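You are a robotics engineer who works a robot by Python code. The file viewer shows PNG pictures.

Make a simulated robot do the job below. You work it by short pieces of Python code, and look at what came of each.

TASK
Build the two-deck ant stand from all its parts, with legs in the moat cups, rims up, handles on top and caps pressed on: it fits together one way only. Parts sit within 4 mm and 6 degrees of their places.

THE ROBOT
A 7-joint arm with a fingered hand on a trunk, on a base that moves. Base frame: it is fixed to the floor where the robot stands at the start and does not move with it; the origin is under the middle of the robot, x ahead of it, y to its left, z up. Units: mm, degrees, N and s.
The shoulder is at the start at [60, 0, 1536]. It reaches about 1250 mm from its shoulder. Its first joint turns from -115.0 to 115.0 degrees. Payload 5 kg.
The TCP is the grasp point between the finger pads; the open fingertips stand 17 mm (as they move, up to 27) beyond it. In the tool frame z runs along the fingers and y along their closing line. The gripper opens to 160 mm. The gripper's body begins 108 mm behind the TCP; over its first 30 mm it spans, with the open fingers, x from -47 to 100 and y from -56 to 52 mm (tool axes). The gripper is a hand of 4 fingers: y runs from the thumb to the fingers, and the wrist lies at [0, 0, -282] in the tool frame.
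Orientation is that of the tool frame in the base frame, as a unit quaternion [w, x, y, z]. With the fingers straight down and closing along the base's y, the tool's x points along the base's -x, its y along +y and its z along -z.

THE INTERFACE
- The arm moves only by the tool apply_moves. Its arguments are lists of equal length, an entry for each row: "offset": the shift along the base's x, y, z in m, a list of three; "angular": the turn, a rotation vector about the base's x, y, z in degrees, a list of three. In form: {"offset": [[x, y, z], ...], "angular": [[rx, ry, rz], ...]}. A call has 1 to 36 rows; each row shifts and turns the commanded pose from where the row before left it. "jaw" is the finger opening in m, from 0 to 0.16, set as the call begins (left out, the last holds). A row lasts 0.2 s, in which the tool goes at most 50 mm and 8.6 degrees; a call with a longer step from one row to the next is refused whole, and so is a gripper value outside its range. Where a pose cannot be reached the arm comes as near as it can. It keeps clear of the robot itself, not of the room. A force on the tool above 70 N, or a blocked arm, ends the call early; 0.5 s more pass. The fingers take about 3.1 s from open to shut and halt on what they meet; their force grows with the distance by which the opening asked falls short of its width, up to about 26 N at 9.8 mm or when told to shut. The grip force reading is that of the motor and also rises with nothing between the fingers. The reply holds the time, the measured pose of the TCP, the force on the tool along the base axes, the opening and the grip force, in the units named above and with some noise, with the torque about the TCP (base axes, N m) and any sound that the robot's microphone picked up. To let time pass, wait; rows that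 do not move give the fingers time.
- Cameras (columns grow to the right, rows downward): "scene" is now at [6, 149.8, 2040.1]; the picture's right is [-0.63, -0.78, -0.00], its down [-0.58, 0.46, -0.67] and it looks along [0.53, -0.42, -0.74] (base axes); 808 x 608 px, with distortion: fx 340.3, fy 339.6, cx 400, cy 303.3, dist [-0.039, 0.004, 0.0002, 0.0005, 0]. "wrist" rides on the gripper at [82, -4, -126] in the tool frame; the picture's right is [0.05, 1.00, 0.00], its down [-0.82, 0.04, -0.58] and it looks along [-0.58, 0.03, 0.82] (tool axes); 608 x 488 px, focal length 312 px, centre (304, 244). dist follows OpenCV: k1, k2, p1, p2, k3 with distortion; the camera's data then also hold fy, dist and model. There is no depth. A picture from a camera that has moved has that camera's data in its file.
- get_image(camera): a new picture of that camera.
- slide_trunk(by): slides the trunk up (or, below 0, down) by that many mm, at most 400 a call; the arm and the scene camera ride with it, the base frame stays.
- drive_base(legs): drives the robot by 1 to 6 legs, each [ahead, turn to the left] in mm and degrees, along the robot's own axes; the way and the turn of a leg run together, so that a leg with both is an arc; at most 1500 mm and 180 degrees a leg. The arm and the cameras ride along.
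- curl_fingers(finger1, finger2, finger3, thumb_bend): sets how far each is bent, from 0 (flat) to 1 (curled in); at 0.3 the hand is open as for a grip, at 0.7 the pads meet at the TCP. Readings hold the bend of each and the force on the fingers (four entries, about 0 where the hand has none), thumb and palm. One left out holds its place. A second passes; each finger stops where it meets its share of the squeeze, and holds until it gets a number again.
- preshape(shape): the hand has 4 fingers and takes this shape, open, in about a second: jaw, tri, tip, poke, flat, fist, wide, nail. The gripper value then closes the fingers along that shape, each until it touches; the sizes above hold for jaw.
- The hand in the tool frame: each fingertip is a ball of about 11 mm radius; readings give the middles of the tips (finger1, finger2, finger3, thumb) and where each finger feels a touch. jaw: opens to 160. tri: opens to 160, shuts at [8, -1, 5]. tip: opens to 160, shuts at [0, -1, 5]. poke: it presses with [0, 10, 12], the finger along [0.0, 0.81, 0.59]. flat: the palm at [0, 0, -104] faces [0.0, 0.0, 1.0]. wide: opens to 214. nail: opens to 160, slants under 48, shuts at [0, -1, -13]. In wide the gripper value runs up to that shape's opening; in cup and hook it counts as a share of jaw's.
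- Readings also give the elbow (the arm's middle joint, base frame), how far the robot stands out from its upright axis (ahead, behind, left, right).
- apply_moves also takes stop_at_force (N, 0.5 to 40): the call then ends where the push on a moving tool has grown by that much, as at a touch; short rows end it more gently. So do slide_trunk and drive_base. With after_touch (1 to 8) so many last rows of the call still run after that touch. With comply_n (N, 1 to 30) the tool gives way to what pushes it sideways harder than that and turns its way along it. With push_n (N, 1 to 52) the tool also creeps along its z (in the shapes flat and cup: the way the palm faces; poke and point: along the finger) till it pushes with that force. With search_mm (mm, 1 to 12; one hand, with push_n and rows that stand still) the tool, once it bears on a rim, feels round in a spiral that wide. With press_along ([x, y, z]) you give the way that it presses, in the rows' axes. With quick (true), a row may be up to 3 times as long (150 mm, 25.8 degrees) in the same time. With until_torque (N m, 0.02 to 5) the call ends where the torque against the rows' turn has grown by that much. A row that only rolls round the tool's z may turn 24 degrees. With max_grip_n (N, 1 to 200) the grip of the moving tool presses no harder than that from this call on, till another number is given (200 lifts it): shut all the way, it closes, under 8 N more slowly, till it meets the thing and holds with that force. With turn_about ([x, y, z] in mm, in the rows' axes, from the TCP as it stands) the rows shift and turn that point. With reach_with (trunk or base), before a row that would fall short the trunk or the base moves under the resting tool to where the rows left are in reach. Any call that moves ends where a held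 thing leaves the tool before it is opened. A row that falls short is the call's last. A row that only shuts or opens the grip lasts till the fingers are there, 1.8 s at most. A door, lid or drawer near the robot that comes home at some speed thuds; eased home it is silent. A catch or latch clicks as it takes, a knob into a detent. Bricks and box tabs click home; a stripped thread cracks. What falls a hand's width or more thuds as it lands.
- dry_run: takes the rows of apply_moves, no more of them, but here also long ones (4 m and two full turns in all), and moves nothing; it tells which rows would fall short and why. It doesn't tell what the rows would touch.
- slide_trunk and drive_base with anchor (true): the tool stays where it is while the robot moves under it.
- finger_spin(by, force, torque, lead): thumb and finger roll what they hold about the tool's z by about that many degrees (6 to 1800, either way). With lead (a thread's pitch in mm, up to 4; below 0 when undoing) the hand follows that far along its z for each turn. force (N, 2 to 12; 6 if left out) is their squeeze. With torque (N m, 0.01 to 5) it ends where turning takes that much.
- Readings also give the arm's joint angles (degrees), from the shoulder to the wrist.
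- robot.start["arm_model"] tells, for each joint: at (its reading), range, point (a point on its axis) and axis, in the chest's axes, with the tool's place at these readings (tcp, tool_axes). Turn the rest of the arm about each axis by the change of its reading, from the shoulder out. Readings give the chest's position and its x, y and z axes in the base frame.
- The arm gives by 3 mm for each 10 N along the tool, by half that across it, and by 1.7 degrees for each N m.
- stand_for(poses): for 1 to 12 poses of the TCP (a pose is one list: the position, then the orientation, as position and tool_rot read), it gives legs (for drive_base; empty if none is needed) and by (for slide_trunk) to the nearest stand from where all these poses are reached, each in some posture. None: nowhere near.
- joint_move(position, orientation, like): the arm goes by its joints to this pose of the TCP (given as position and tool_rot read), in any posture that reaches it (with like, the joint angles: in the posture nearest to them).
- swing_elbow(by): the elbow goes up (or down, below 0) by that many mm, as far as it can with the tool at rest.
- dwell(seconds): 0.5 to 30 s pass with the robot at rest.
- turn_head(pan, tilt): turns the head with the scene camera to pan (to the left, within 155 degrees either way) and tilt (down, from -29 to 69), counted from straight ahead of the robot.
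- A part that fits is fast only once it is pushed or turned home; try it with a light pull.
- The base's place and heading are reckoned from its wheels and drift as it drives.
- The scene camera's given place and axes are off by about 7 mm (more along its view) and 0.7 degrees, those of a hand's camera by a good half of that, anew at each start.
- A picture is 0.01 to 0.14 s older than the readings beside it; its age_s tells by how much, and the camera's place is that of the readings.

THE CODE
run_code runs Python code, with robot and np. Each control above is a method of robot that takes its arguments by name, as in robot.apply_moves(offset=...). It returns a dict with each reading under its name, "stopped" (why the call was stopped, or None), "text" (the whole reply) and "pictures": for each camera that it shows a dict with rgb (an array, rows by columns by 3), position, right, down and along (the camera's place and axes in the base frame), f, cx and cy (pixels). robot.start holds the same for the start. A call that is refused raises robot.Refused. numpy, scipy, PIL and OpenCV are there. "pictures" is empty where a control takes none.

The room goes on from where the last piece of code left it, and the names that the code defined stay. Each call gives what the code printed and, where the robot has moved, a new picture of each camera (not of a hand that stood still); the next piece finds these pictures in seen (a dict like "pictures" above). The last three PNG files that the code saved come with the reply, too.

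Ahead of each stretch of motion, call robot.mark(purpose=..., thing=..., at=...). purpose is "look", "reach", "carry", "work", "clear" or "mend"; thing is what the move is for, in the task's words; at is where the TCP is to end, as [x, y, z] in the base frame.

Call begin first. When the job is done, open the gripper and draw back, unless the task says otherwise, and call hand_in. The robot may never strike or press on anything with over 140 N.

Request:
begin()

```text
The code runs in /workdir/runs/start0.
time_s: 0.0
position: [-11.1, -548.8, 1102.8]
tool_rot: [0.0, -0.001, 1.0, 0.0]
contact_force: [-0.5, -0.2, 0.0]
moment: [0.03, 0.03, 0.01]
width: 159.7
grasp_force: 0.1
shape: jaw
bend: [0.3, 0.3, 0.3, 0.3]
finger forces: [0.0, 0.0, 0.1, 0.0, 0.0, 0.0]
fingertips: [[30.5, 89.6, 7.3], [-0.7, 90.2, 7.0], [-30.8, 89.7, 7.4], [-0.1, -91.8, 4.3]]
joint angles: [86.8, 50.6, -12.3, 117.5, 37.8, 15.7, 138.6]
elbow: [75.1, -415.0, 1822.3]
trunk travel left (down, up): [-891.0, 99.0]
robot x, y, heading: [0.2, 2.3, 0.2]
stands out: [310.0, 310.0, 350.0, 656.0]
chest position: [-1.0, -0.5, 1536.0]
chest axes: [[1.0, 0.0, 0.0], [0.0, 1.0, 0.0002], [0.0, -0.0002, 1.0]]
head pan, tilt: [-38.7, 47.6]
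at 0 s; pictures: scene, wrist
```

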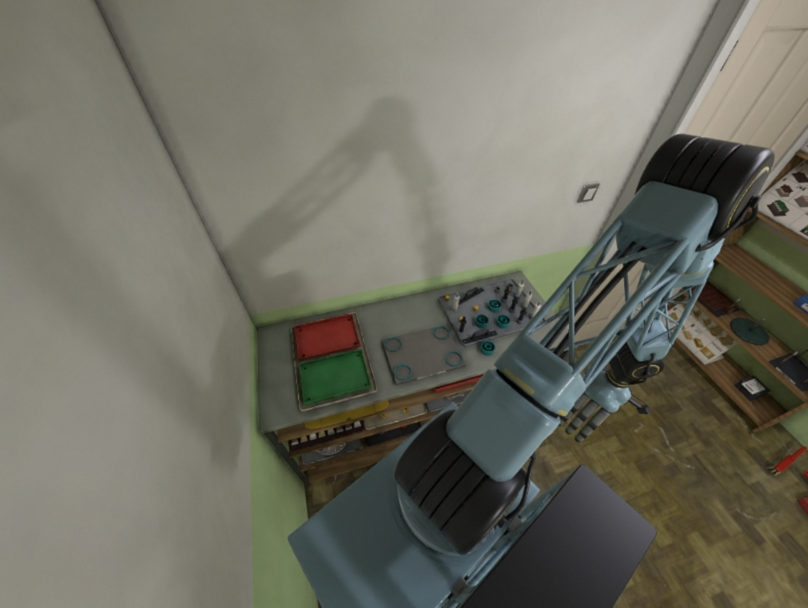

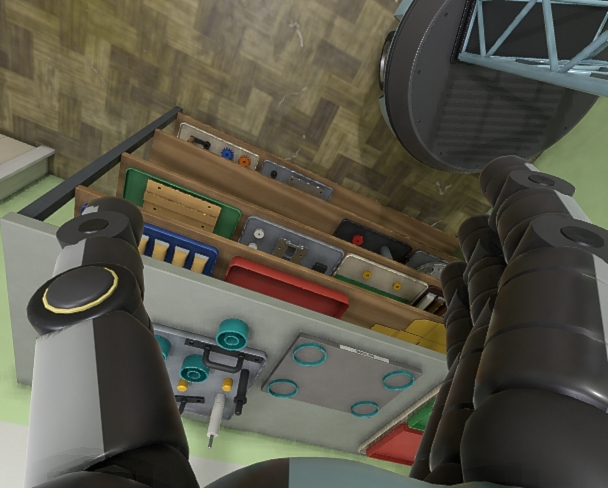

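```python
import numpy as np, cv2, os
from PIL import Image
s=robot.start
for k,v in s.items():
    if k not in('pictures','text'): print(k,v)
for c,p in s['pictures'].items():
    print(c,{k:v for k,v in p.items() if k!='rgb'})
def crop(p,box,sc,name):
    im=Image.fromarray(p['rgb']).crop(box)
    im=im.resize((int(im.width*sc),int(im.height*sc)),Image.LANCZOS); im.save(name)
crop(s['pictures']['scene'],(250,250,570,450),4,'a.png')
crop(s['pictures']['wrist'],(130,290,460,480),4,'b.png')
print(os.listdir('.'))
```

```text
stopped None
time_s 0.0
position [-11.1, -548.8, 1102.8]
tool_rot [0.0, -0.001, 1.0, 0.0]
contact_force [-0.5, -0.2, 0.0]
moment [0.03, 0.03, 0.01]
width 159.7
grasp_force 0.1
shape jaw
bend [0.3, 0.3, 0.3, 0.3]
finger forces [0.0, 0.0, 0.1, 0.0, 0.0, 0.0]
fingertips [[30.5, 89.6, 7.3], [-0.7, 90.2, 7.0], [-30.8, 89.7, 7.4], [-0.1, -91.8, 4.3]]
joint angles [86.8, 50.6, -12.3, 117.5, 37.8, 15.7, 138.6]
elbow [75.1, -415.0, 1822.3]
trunk travel left (down, up) [-891.0, 99.0]
robot x, y, heading [0.2, 2.3, 0.2]
stands out [310.0, 310.0, 350.0, 656.0]
chest position [-1.0, -0.5, 1536.0]
chest axes [[1.0, 0.0, 0.0], [0.0, 1.0, 0.0002], [0.0, -0.0002, 1.0]]
head pan, tilt [-38.7, 47.6]
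arm_model {'at': [86.79, 50.64, -12.34, 117.52, 37.78, 15.66, 138.58], 'range': [[-112.0, 112.0], [-18.0, 155.0], [-147.0, 147.0], [2.0, 147.0], [-164.0, 164.0], [-115.0, 115.0], [-172.0, 172.0]], 'point': [[60.0, 0.3, -99.9], [60.0, 0.3, 0.1], [66.5, -115.3, 95.1], [73.9, -412.2, 284.1], [45.7, -484.3, 151.4], [-10.3, -547.7, -150.3], [-10.3, -547.8, -220.3]], 'axis': [[0.0, -0.0002, -1.0], [0.9984, 0.056, 0.0], [0.0433, -0.7718, 0.6343], [0.9829, -0.0807, -0.1653], [-0.1785, -0.2026, -0.9628], [0.7498, -0.6617, 0.0002], [0.0, -0.0002, -1.0]], 'slides': [False, False, False, False, False, False, False], 'tcp': [-10.2, -547.8, -432.1], 'tool_axes': [[-1.0, 0.0001, 0.0], [0.0001, 1.0, -0.0002], [0.0, -0.0002, -1.0]]}
scene {'position': array([   6. ,  149.8, 2040.1]), 'right': array([-6.259e-01, -7.799e-01, -2.000e-04]), 'down': array([-0.5761,  0.4625, -0.6739]), 'along': array([ 0.5257, -0.4217, -0.7388]), 'f': 340.3, 'cx': 400.0, 'cy': 303.3, 'fy': 339.6, 'dist': array([-0.039 ,  0.004 ,  0.0002,  0.0005,  0.    ]), 'model': 'radial', 'age_s': 0.02}
wrist {'position': array([ -92.3, -552.4, 1228.2]), 'right': array([-5.200e-02,  9.987e-01,  2.000e-04]), 'down': array([0.8151, 0.0424, 0.5778]), 'along': array([ 0.5771,  0.0302, -0.8161]), 'f': 312.5, 'cx': 304.0, 'cy': 244.0, 'age_s': 0.023}
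['now.json', '.link', '.new', 'a.png', '.mark', '.shown', 'printed.txt', 'pics', 'b.png']
at 0 s; pictures: a.png, b.png
```

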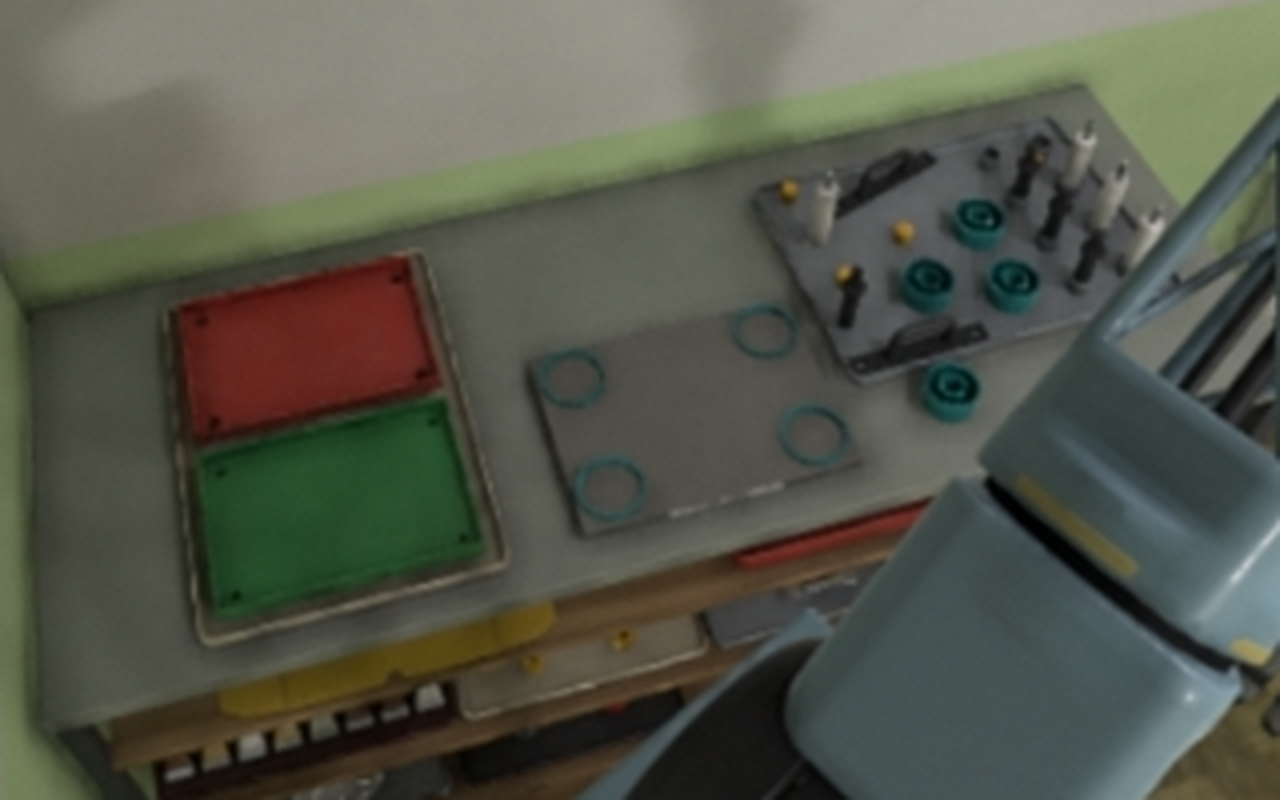

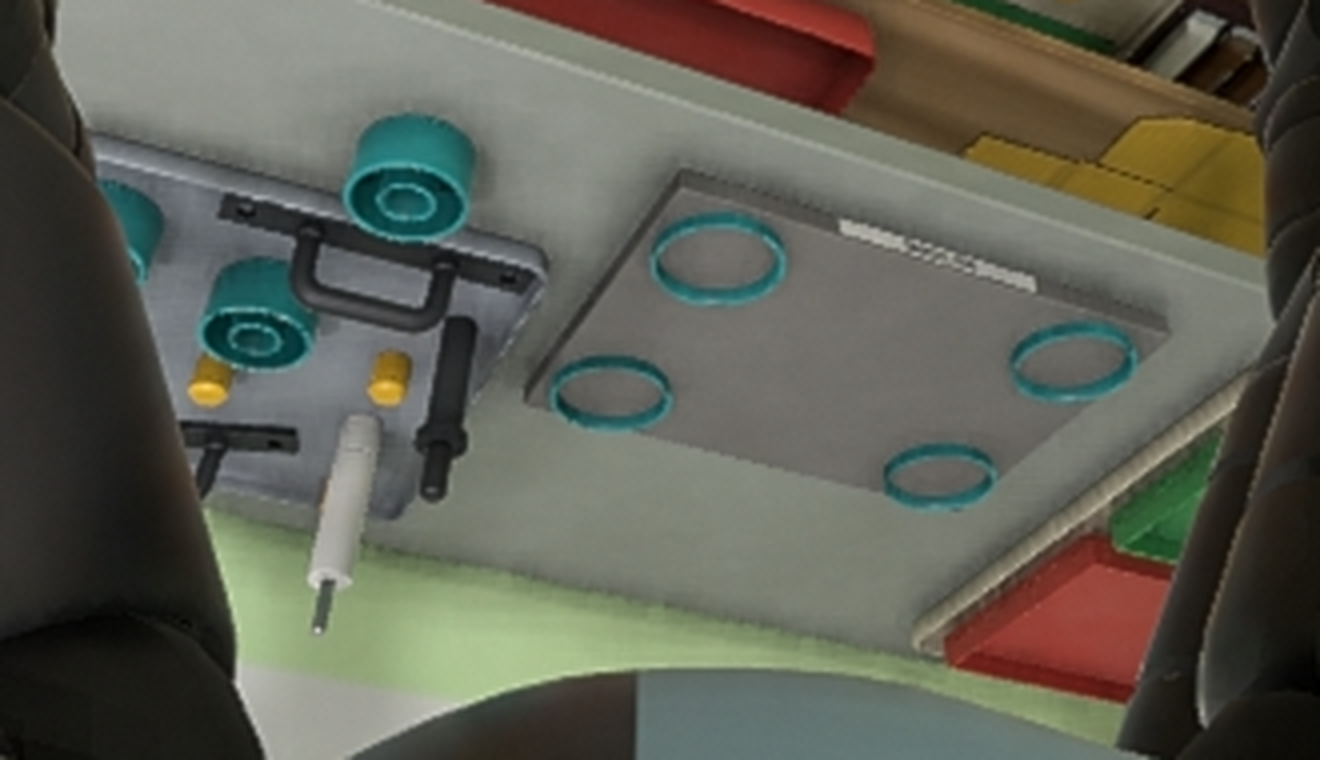

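```python
from scipy.spatial.transform import Rotation as Rot
from scipy.optimize import least_squares
np.set_printoptions(precision=1,suppress=True,linewidth=160)
def camR(p): 
    R=np.array([p['right'],p['down'],p['along']],float).T
    u,_,vt=np.linalg.svd(R); return u@vt
def Kd(p):
    return np.array([[p['f'],0,p['cx']],[0,p.get('fy',p['f']),p['cy']],[0,0,1.]]), np.array(p.get('dist',np.zeros(5)),float)
def ray(p,uv):
    K,d=Kd(p); n=cv2.undistortPoints(np.array([[uv]],float),K,d)[0,0]
    v=camR(p)@np.array([n[0],n[1],1.]); return np.array(p['position'],float),v/np.linalg.norm(v)
def proj(p,X):
    X=np.atleast_2d(np.array(X,float)); K,d=Kd(p)
    Xc=(X-np.array(p['position']))@camR(p)
    x=Xc[:,0]/Xc[:,2]; y=Xc[:,1]/Xc[:,2]; r2=x*x+y*y
    k=1+d[0]*r2+d[1]*r2*r2+d[4]*r2**3
    xd=x*k+2*d[2]*x*y+d[3]*(r2+2*x*x); yd=y*k+d[2]*(r2+2*y*y)+2*d[3]*x*y
    return np.stack([K[0,0]*xd+K[0,2],K[1,1]*yd+K[1,2]],1)
def onz(p,uv,z):
    o,v=ray(p,uv); return o+v*(z-o[2])/v[2]
def tri(obs):
    A=np.zeros((3,3));b=np.zeros(3);rs=[ray(p,uv) for p,uv in obs]
    for o,v in rs:
        M=np.eye(3)-np.outer(v,v);A+=M;b+=M@o
    X=np.linalg.solve(A,b)
    return X,[round(float(np.linalg.norm(np.cross(X-o,v))),1) for o,v in rs]
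S0=s['pictures']['scene'];W0=s['pictures']['wrist']
sc=lambda x,y:(250+x/4-.5,250+y/4-.5); wc=lambda x,y:(130+x/4-.5,290+y/4-.5)
for n,a,b in [('ringFR',(814,434),(718,259)),('ringBR',(764,331),(611,393)),('ringFL',(610,488),(1074,361)),('ringBL',(572,378),(939,477)),('cup',(952,385),(407,202)),('post',(832,172),(319,630))]:
    print(n,*tri([(S0,sc(*a)),(W0,wc(*b))]))
```

```text
ringFR [ 482.2 -515.9  826. ] [5.7, 5.7]
ringBR [ 617.  -570.7  823.6] [4.9, 4.9]
ringFL [ 564.3 -307.2  828. ] [5.9, 5.9]
ringBL [ 698.5 -362.2  826.5] [5.2, 5.2]
cup [ 432.1 -673.5  832.8] [4.3, 4.3]
post [ 683.4 -725.5  927. ] [5.1, 5.1]
at 0 s; pictures: none, as the robot has not moved
```

```python
def avg(cam,n=8):
    ps=[robot.get_image(camera=cam)['pictures'][cam] for i in range(n)]
    p=dict(ps[-1]); p['rgb']=np.mean([q['rgb'].astype(float) for q in ps],0).round().astype(np.uint8)
    for k in('position','right','down','along'): p[k]=np.mean([q[k] for q in ps],0)
    return p
def ortho(p,c,ang,z,w,h,res,name=None,grid=50):
    # picture up = heading ang ; picture left = left of it
    a=np.radians(ang); f=np.array([np.cos(a),np.sin(a),0]); l=np.array([-np.sin(a),np.cos(a),0])
    W=int(w/res);H=int(h/res)
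    jj,ii=np.meshgrid(np.arange(W),np.arange(H))
    P=np.array([c[0],c[1],z])+((H/2-ii)*res)[...,None]*f+((W/2-jj)*res)[...,None]*l
    uv=proj(p,P.reshape(-1,3)).reshape(H,W,2).astype(np.float32)
    im=cv2.remap(p['rgb'],uv[...,0],uv[...,1],cv2.INTER_CUBIC)
    if name: Image.fromarray(im).save(name)
    return im
r=robot.get_image(camera='scene'); print(r['text'])
S0=avg('scene');W0=avg('wrist')
ortho(S0,(590,-439),-21.5,815,1500,800,1.0,'a.png')
crop(S0,(420,260,560,370),9,'b.png')
crop(S0,(640,130,808,480),3,'c.png')
print(r['time_s'] if 'time_s' in r else None, robot.get_image(camera='scene').get('time_s'))
```

```text
taken
None None
at 0 s; pictures: a.png, b.png, c.png
```

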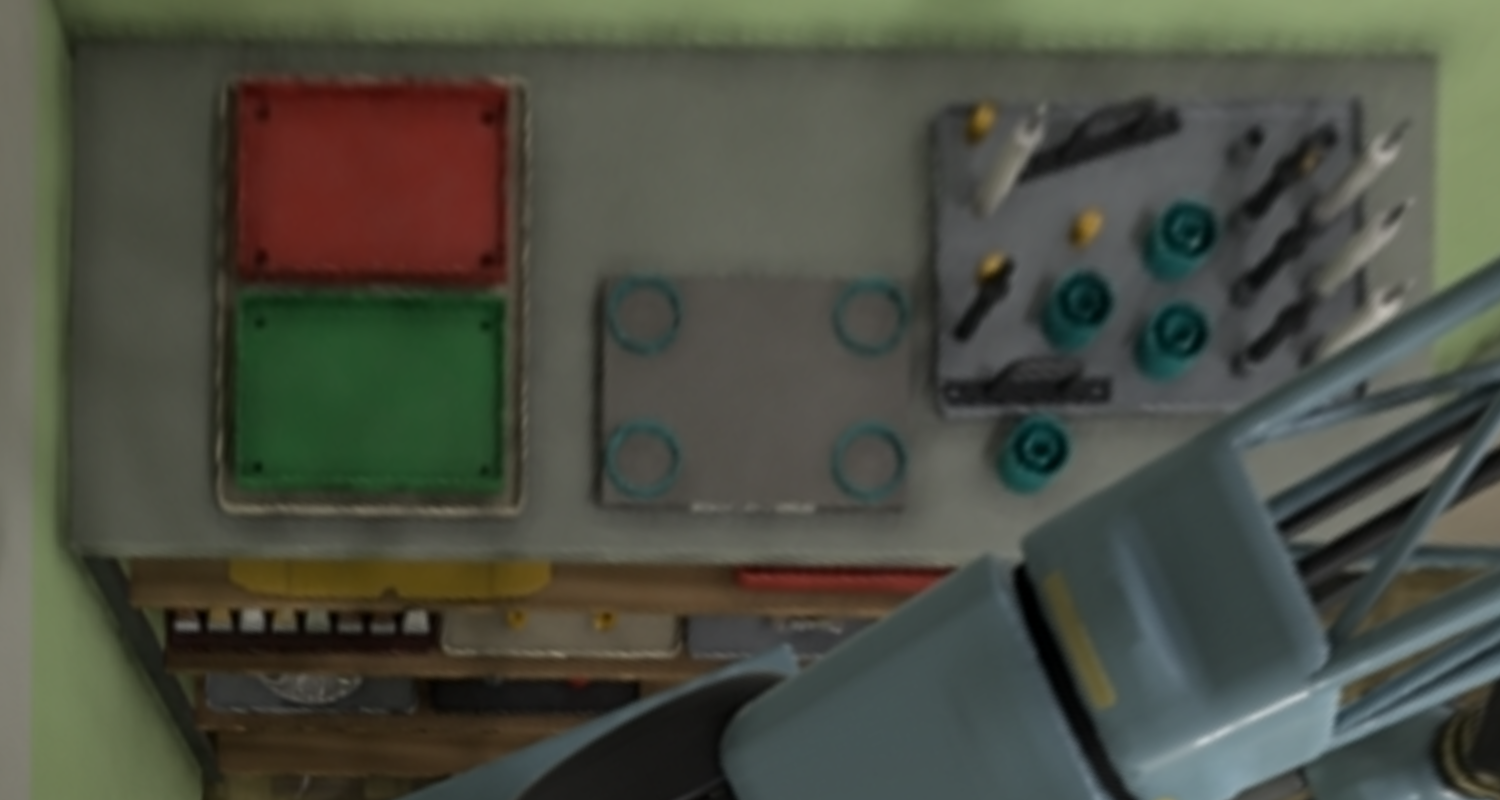

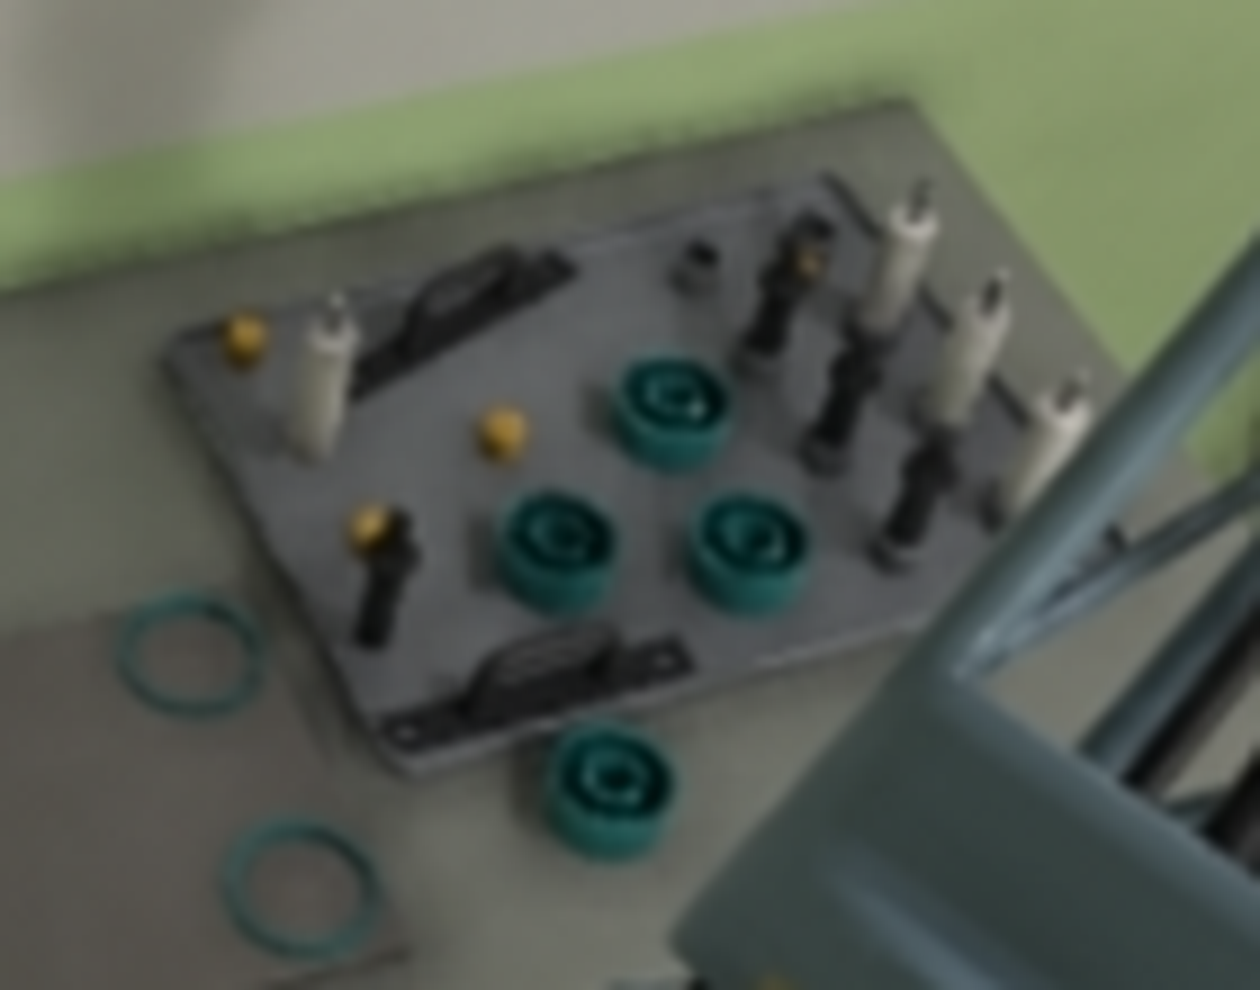

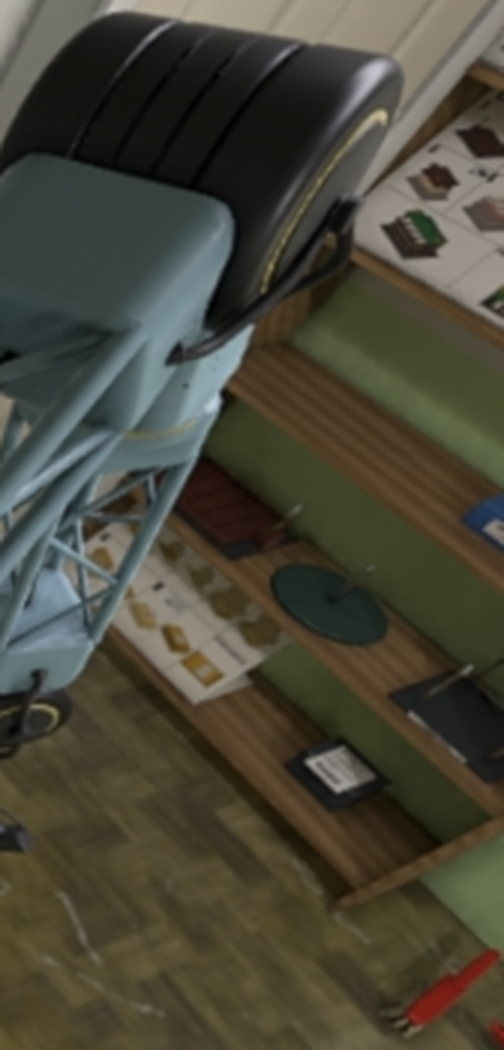

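```python
TH=-21.5
def uv2(u,v,z=0,th=None):
    a=np.radians(TH if th is None else th); return np.array([u*np.cos(a)-v*np.sin(a),u*np.sin(a)+v*np.cos(a),z])
def xy2(X,th=None):
    a=np.radians(TH if th is None else th); return np.array([X[0]*np.cos(a)+X[1]*np.sin(a),-X[0]*np.sin(a)+X[1]*np.cos(a),X[2]])
for n,px,z in [('shelf corner',(755,430),0),('shelf2',(676,345),0),('red thing',(772,470),0),('tableFL',(260,432),815),('tableBL',(257,328),815),('tableBR',(520,272),815),('wall floor',(305,520),0)]:
    X=onz(S0,px,z); print(n,X,xy2(X))
print('wrist: table FR',xy2(onz(W0,(2,217),815)),'foot',xy2(onz(W0,(180,108),0)), 'skirting',xy2(onz(W0,(52,165),0)))
ortho(S0,(0,-300),TH,0,3000,3000,3.0,'a.png')
def Rdown(yaw): # tool z down, tool -x along heading yaw
    return Rot.from_euler('z',yaw,degrees=True)*Rot.from_quat([0,1,0,0])
def q_w(R): q=R.as_quat(); return [float(q[3]),float(q[0]),float(q[1]),float(q[2])]
poses=[list(map(float,uv2(u,v,z)))+q_w(Rdown(TH)) for u,v,z in [(990,190,830),(620,190,830),(900,-780,900),(990,-420,830),(630,-470,830),(710,-190,1150),(930,190,1100),(900,-780,1100)]]
print(robot.stand_for(poses=poses))
```

```text
shelf corner [ -770.7 -2073.4     0. ] [   42.9 -2211.6     0. ]
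shelf2 [ -160.  -2356.1     0. ] [  714.7 -2250.8     0. ]
red thing [ -917.4 -1876.8     0. ] [ -165.7 -2082.4     0. ]
tableFL [700.7 249.  815. ] [560.7 488.5 815. ]
tableBL [1169.6   60.3  815. ] [1066.1  484.8  815. ]
tableBR [  653.1 -1192.    815. ] [1044.6 -869.6  815. ]
wall floor [576.9 325.    0. ] [417.7 513.8   0. ]
wrist: table FR [ 527.8 -867.   815. ] foot [ 538.7 -856.9    0. ] skirting [  974.5 -1287.7     0. ]
{'stopped': None, 'text': 'legs: [[0.0, -78.7], [382.4, 0.0], [0.0, 78.7]]\nby: -200.0', 'legs': [[0.0, -78.7], [382.4, 0.0], [0.0, 78.7]], 'by': -200.0, 'pictures': {}}
at 0 s; pictures: scene, wrist, a.png
```

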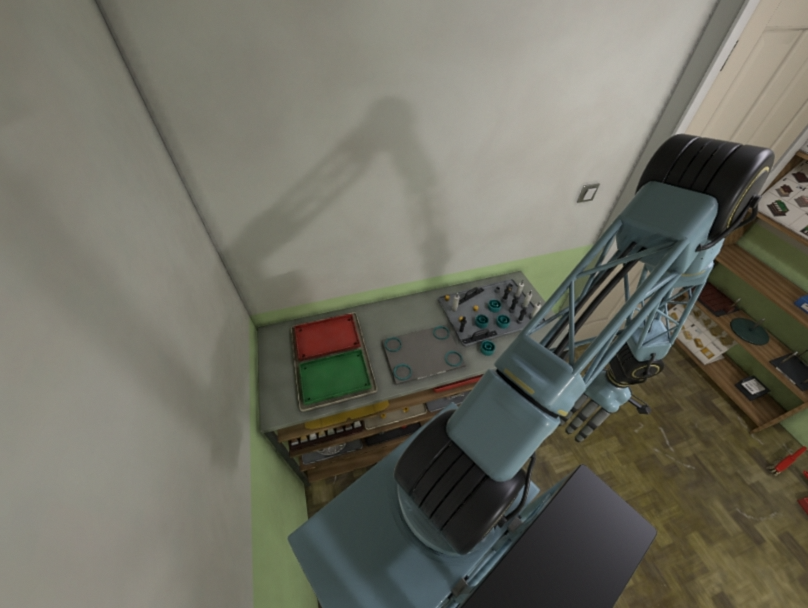

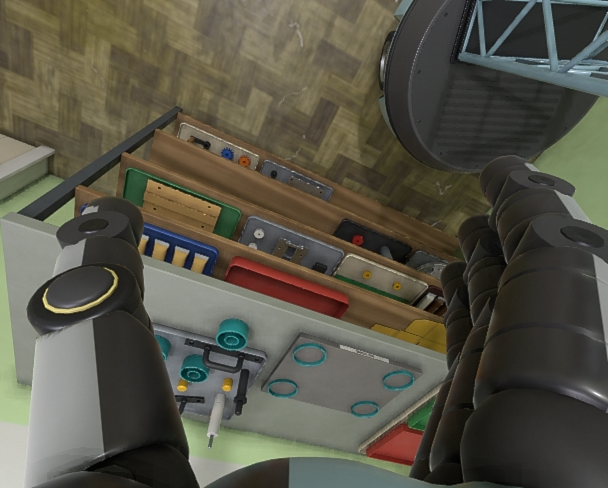

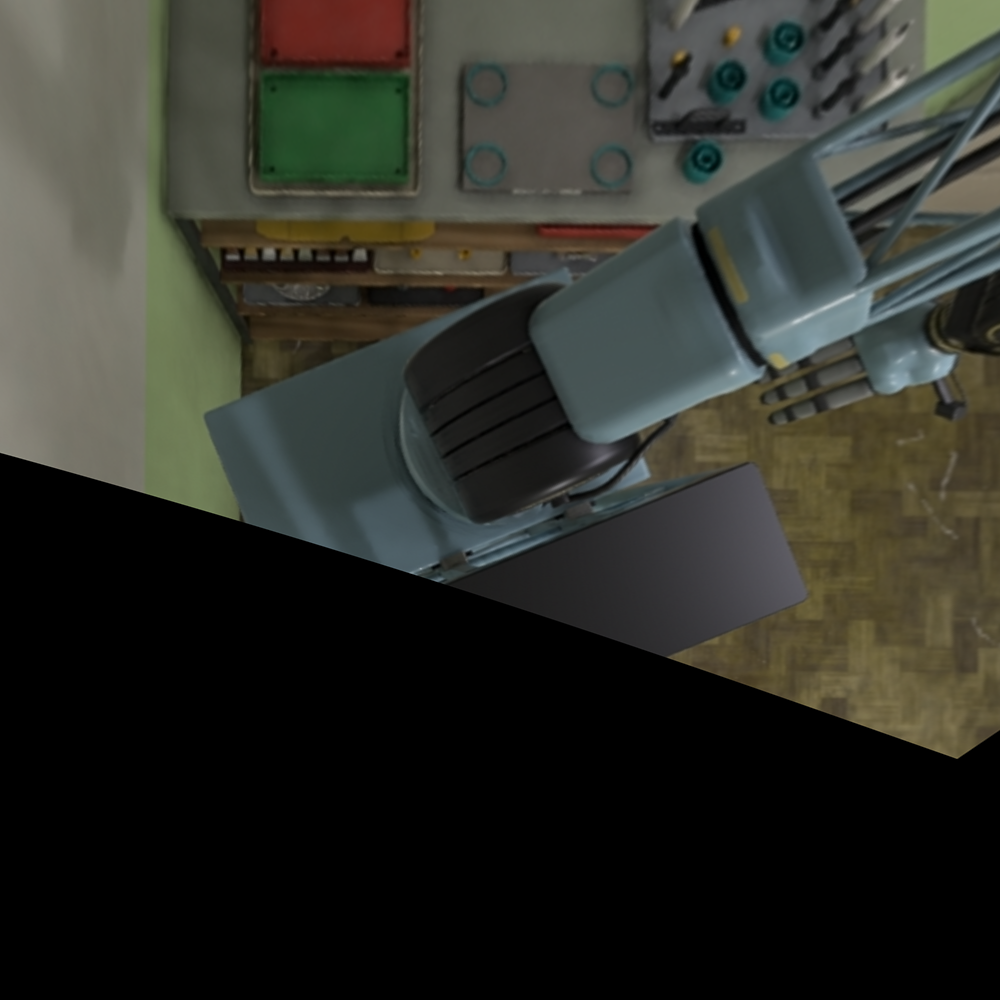

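```python
robot.mark(purpose='reach',thing='the parts of the ant stand on the table',at=[-165,-845,1103])
r=robot.drive_base(legs=[[0,-82],[345,0],[0,60.5]]); print(r['text'])
r=robot.turn_head(pan=-8,tilt=54); print(r['text'])
```

```text
time_s: 8.5
position: [-141.5, -854.8, 1103.5]
tool_rot: [0.0, 0.17, 0.985, 0.0]
contact_force: [-0.3, -0.1, -0.9]
moment: [0.02, 0.04, -0.01]
width: 159.7
grasp_force: 0.0
shape: jaw
bend: [0.3, 0.3, 0.3, 0.3]
finger forces: [0.0, 0.0, 0.1, 0.0, 0.0, 0.0]
fingertips: [[30.5, 89.6, 7.3], [-0.7, 90.2, 7.0], [-30.8, 89.7, 7.4], [-0.1, -91.8, 4.3]]
joint angles: [86.6, 50.7, -12.5, 117.5, 37.9, 15.6, 138.6]
elbow: [-15.9, -753.4, 1818.8]
trunk travel left (down, up): [-891.0, 99.0]
robot x, y, heading: [53.7, -346.1, -19.5]
stands out: [310.0, 310.0, 350.0, 656.0]
chest position: [51.3, -341.2, 1535.4]
chest axes: [[0.9419, -0.336, -0.0001], [0.336, 0.9419, 0.0002], [0.0, -0.0002, 1.0]]
head pan, tilt: [-38.7, 47.6]
time_s: 9.9
position: [-143.6, -853.8, 1103.3]
tool_rot: [0.0, 0.171, 0.985, -0.001]
contact_force: [-0.7, 0.4, 0.4]
moment: [-0.04, -0.05, 0.04]
width: 159.7
grasp_force: 0.0
shape: jaw
bend: [0.3, 0.3, 0.3, 0.3]
finger forces: [0.0, 0.0, 0.1, 0.0, 0.0, 0.0]
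fingertips: [[30.5, 89.6, 7.3], [-0.7, 90.2, 7.0], [-30.8, 89.7, 7.4], [-0.1, -91.8, 4.3]]
joint angles: [86.7, 50.7, -12.4, 117.5, 38.0, 15.7, 138.5]
elbow: [-18.6, -753.2, 1821.4]
trunk travel left (down, up): [-891.0, 99.0]
robot x, y, heading: [53.7, -346.1, -19.6]
stands out: [310.0, 310.0, 350.0, 656.0]
chest position: [51.1, -341.2, 1535.4]
chest axes: [[0.9415, -0.3371, 0.0], [0.3371, 0.9415, 0.0002], [-0.0001, -0.0002, 1.0]]
head pan, tilt: [-8.1, 54.1]
at 10 s; pictures: scene, wrist
```

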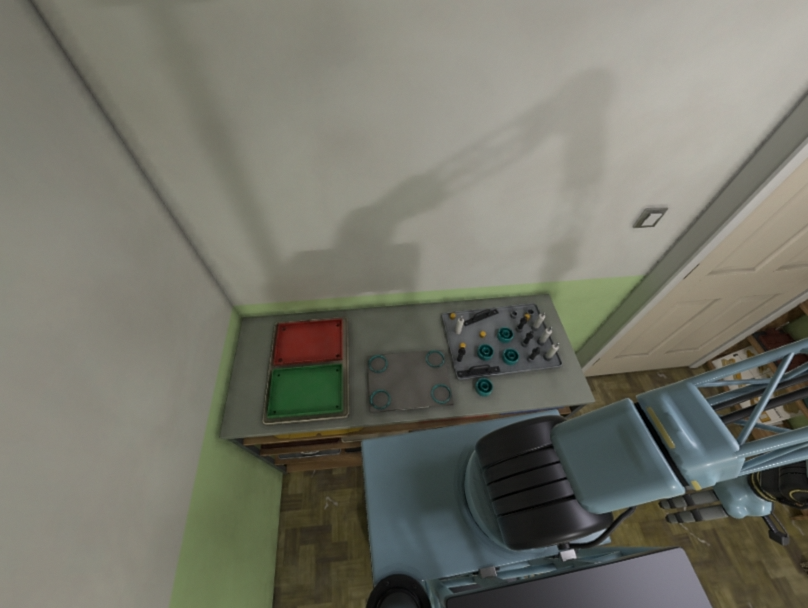

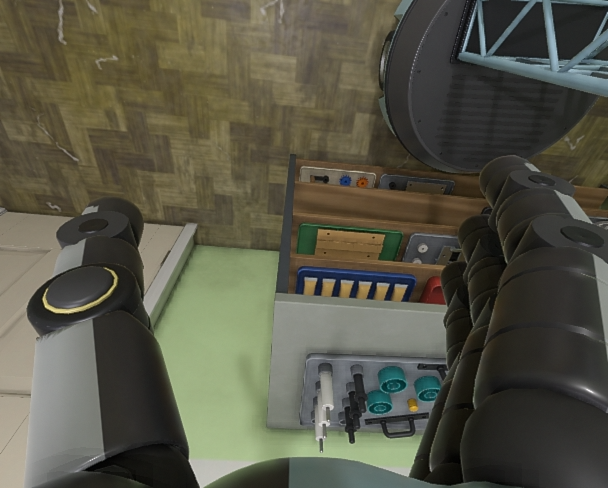

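```python
S1=avg('scene');W1=avg('wrist')
robot.mark(purpose='reach',thing='the parts of the ant stand on the table',at=[-143,-854,1103])
r=robot.slide_trunk(by=-300,anchor=True); print(r['text'])
S2=avg('scene',12);W2=avg('wrist')
print({k:v for k,v in S2.items() if k!='rgb'})
crop(S2,(220,230,620,430),4,'a.png')
crop(W1,(280,340,460,470),7,'b.png')
```

```text
time_s: 14.8
position: [-141.8, -854.8, 1103.6]
tool_rot: [0.0, 0.171, 0.985, -0.001]
contact_force: [-0.4, 0.1, 1.2]
moment: [0.01, 0.02, 0.01]
width: 159.7
grasp_force: 0.0
shape: jaw
bend: [0.3, 0.3, 0.3, 0.3]
finger forces: [0.1, 0.0, 0.0, 0.0, 0.0, 0.0]
fingertips: [[30.0, 89.9, 6.4], [1.0, 89.7, 5.5], [-29.9, 89.7, 6.0], [-0.1, -91.8, 4.3]]
joint angles: [67.6, 23.0, -35.3, 117.7, 18.7, 44.7, 155.7]
elbow: [95.1, -587.5, 1684.5]
trunk travel left (down, up): [-591.0, 399.0]
robot x, y, heading: [53.7, -346.1, -19.6]
stands out: [310.0, 310.0, 350.0, 656.0]
chest position: [50.9, -340.8, 1237.6]
chest axes: [[0.9415, -0.337, 0.0], [0.337, 0.9415, 0.0], [0.0, 0.0, 1.0]]
head pan, tilt: [-8.1, 54.1]
{'position': array([ 132.3, -165.9, 1733.3]), 'right': array([-0.5, -0.9,  0. ]), 'down': array([-0.7,  0.4, -0.6]), 'along': array([ 0.5, -0.3, -0.8]), 'f': 340.3, 'cx': 400.0, 'cy': 303.3, 'fy': 339.6, 'dist': array([-0.,  0.,  0.,  0.,  0.]), 'model': 'radial', 'age_s': 0.03}
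at 15 s; pictures: scene, wrist, a.png, b.png
```

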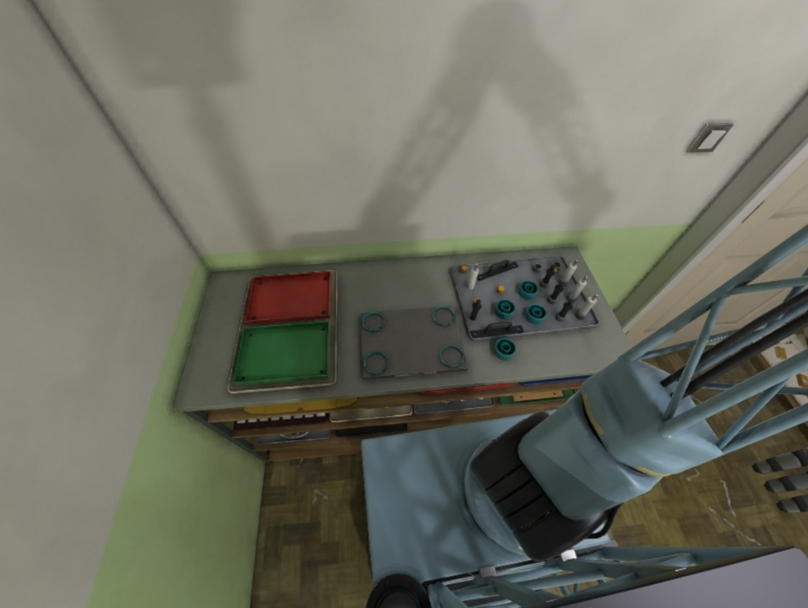

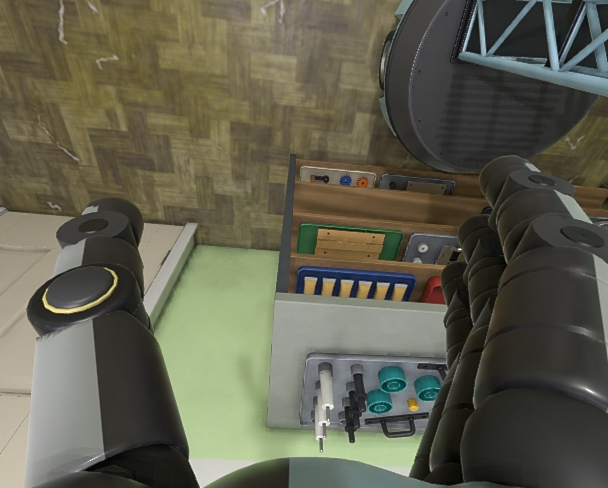

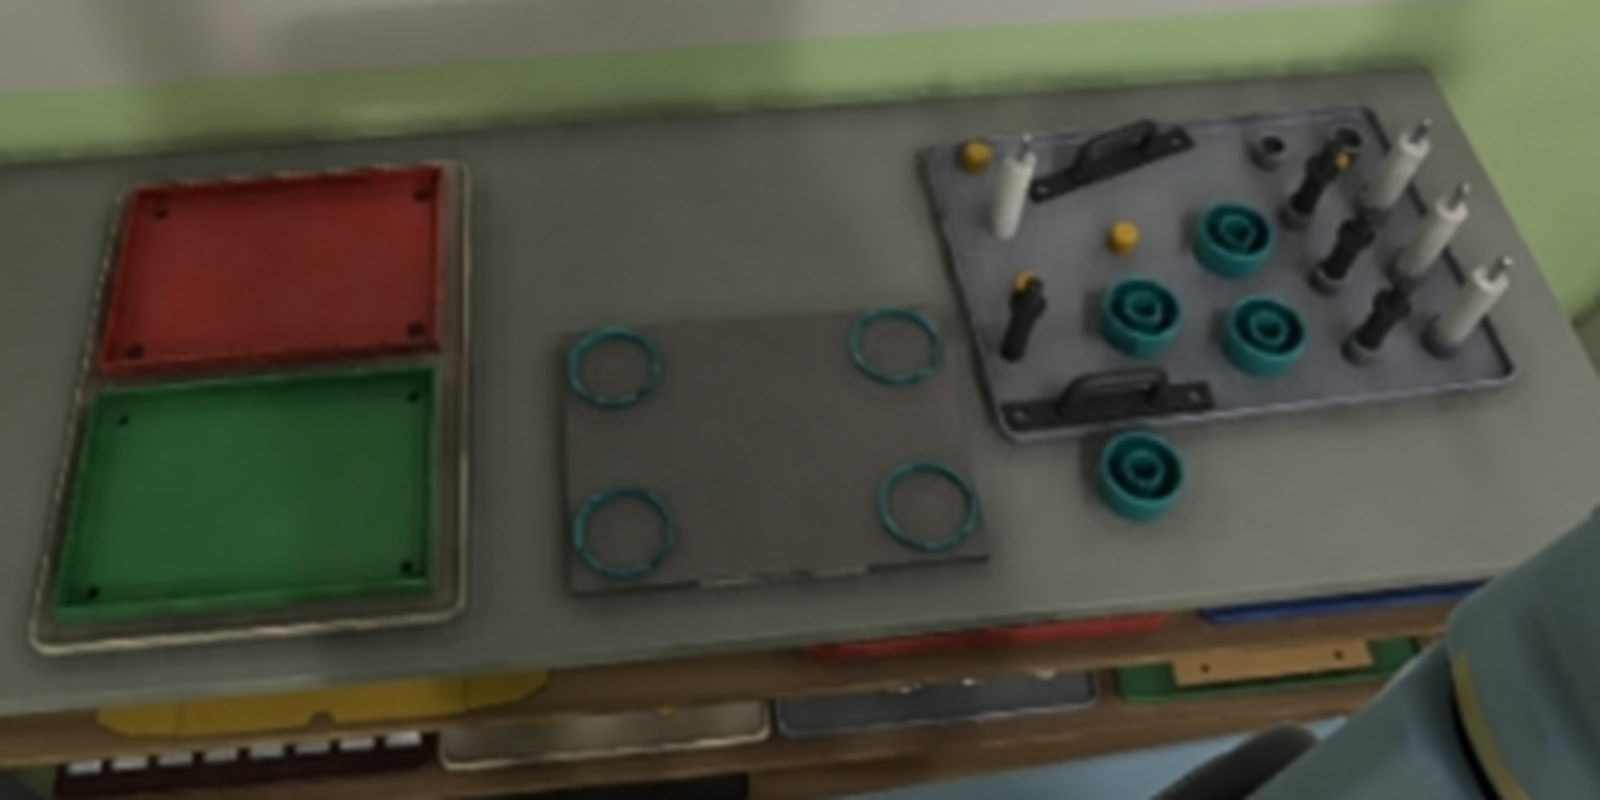

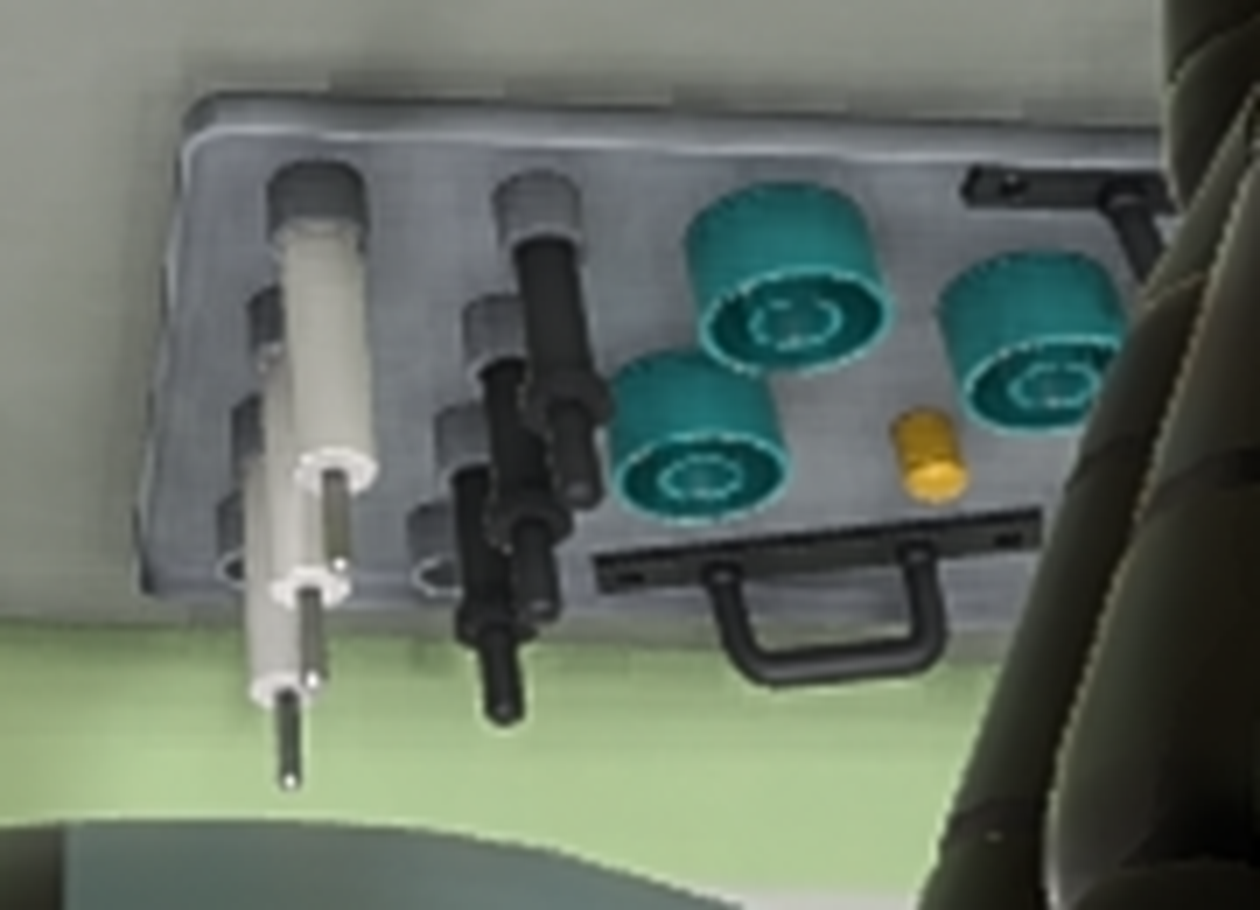

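```python
np.set_printoptions(precision=2,suppress=True,linewidth=160)
for i in range(4):
    p=robot.get_image(camera='wrist')['pictures']['wrist']; print(p['position'],np.round(p['right'],4).tolist(),np.round(p['along'],4).tolist())
sc=lambda x,y:(220+x/4-.5,230+y/4-.5); wc=lambda x,y:(280+x/7-.5,340+y/7-.5)
for n,a,b in [('post1 tip',(1505,261),(340,565)),('post2 tip',(1465,188),(313,682)),('post3 tip',(1426,123),(290,782)),('post1 shoulder',(1492,280),(336,468)),('cupR',(1267,326),(795,320)),('cupB',(1235,229),(700,478)),('cupL',(1142,306),(1055,384)),('cap',(1123,232),(938,480)),('handle hole',(1196,398),(1013,185)),('hole2',(1178,141),(630,577)),('hole3',(1043,190),(1015,538))]:
    X,e=tri([(S2,sc(*a)),(W1,wc(*b))]); print(n,X,xy2(X),e)
for n,a in [('FR',(928,505)),('BR',(895,346)),('FL',(624,532)),('BL',(613,367))]:
    X=onz(S2,sc(*a),826);print(n,X,xy2(X))
ortho(S2,(590,-439),TH,815,1500,700,1.0,'a.png')
crop(S2,(520,250,610,330),14,'b.png')
```

```text
[-218.6 -830.3 1228.4] [0.2872, 0.9578, 0.0004] [0.5527, -0.1653, -0.8168]
[-218.6 -830.3 1228.4] [0.2872, 0.9578, 0.0004] [0.5527, -0.1653, -0.8168]
[-218.6 -830.3 1228.4] [0.2872, 0.9578, 0.0004] [0.5527, -0.1653, -0.8168]
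[-218.6 -830.3 1228.4] [0.2872, 0.9578, 0.0004] [0.5527, -0.1653, -0.8168]
post1 tip [ 400.61 -970.51  928.04] [ 728.43 -756.15  928.04] [3.0, 3.0]
post2 tip [ 467.21 -996.06  928.56] [ 799.76 -755.52  928.56] [3.7, 3.7]
post3 tip [  533.43 -1020.74   927.74] [ 870.41 -754.21  927.74] [3.6, 3.6]
post1 shoulder [ 399.69 -970.61  902.82] [ 727.61 -756.58  902.82] [4.6, 4.6]
cupR [ 470.99 -833.57  841.22] [ 743.72 -602.95  841.22] [4.8, 4.8]
cupB [ 561.45 -877.64  840.26] [ 844.04 -610.8   840.26] [4.5, 4.5]
cupL [ 533.22 -756.6   841.71] [ 773.41 -508.53  841.71] [4.8, 4.8]
cap [ 607.82 -798.19  830.42] [ 858.07 -519.89  830.42] [4.8, 4.8]
handle hole [ 453.41 -756.23  817.71] [ 699.02 -537.44  817.71] [3.5, 3.5]
hole2 [ 677.22 -918.17  816.15] [ 966.6  -606.08  816.15] [5.0, 5.0]
hole3 [ 684.99 -773.34  818.3 ] [ 920.76 -468.48  818.3 ] [4.9, 4.9]
FR [ 472.58 -517.76  826.  ] [ 629.46 -308.53  826.  ]
BR [ 604.8 -571.6  826. ] [ 772.21 -310.17  826.  ]
FL [ 557.77 -308.96  826.  ] [632.19 -83.04 826.  ]
BL [ 692.   -363.03  826.  ] [776.9  -84.15 826.  ]
at 15 s; pictures: a.png, b.png
```

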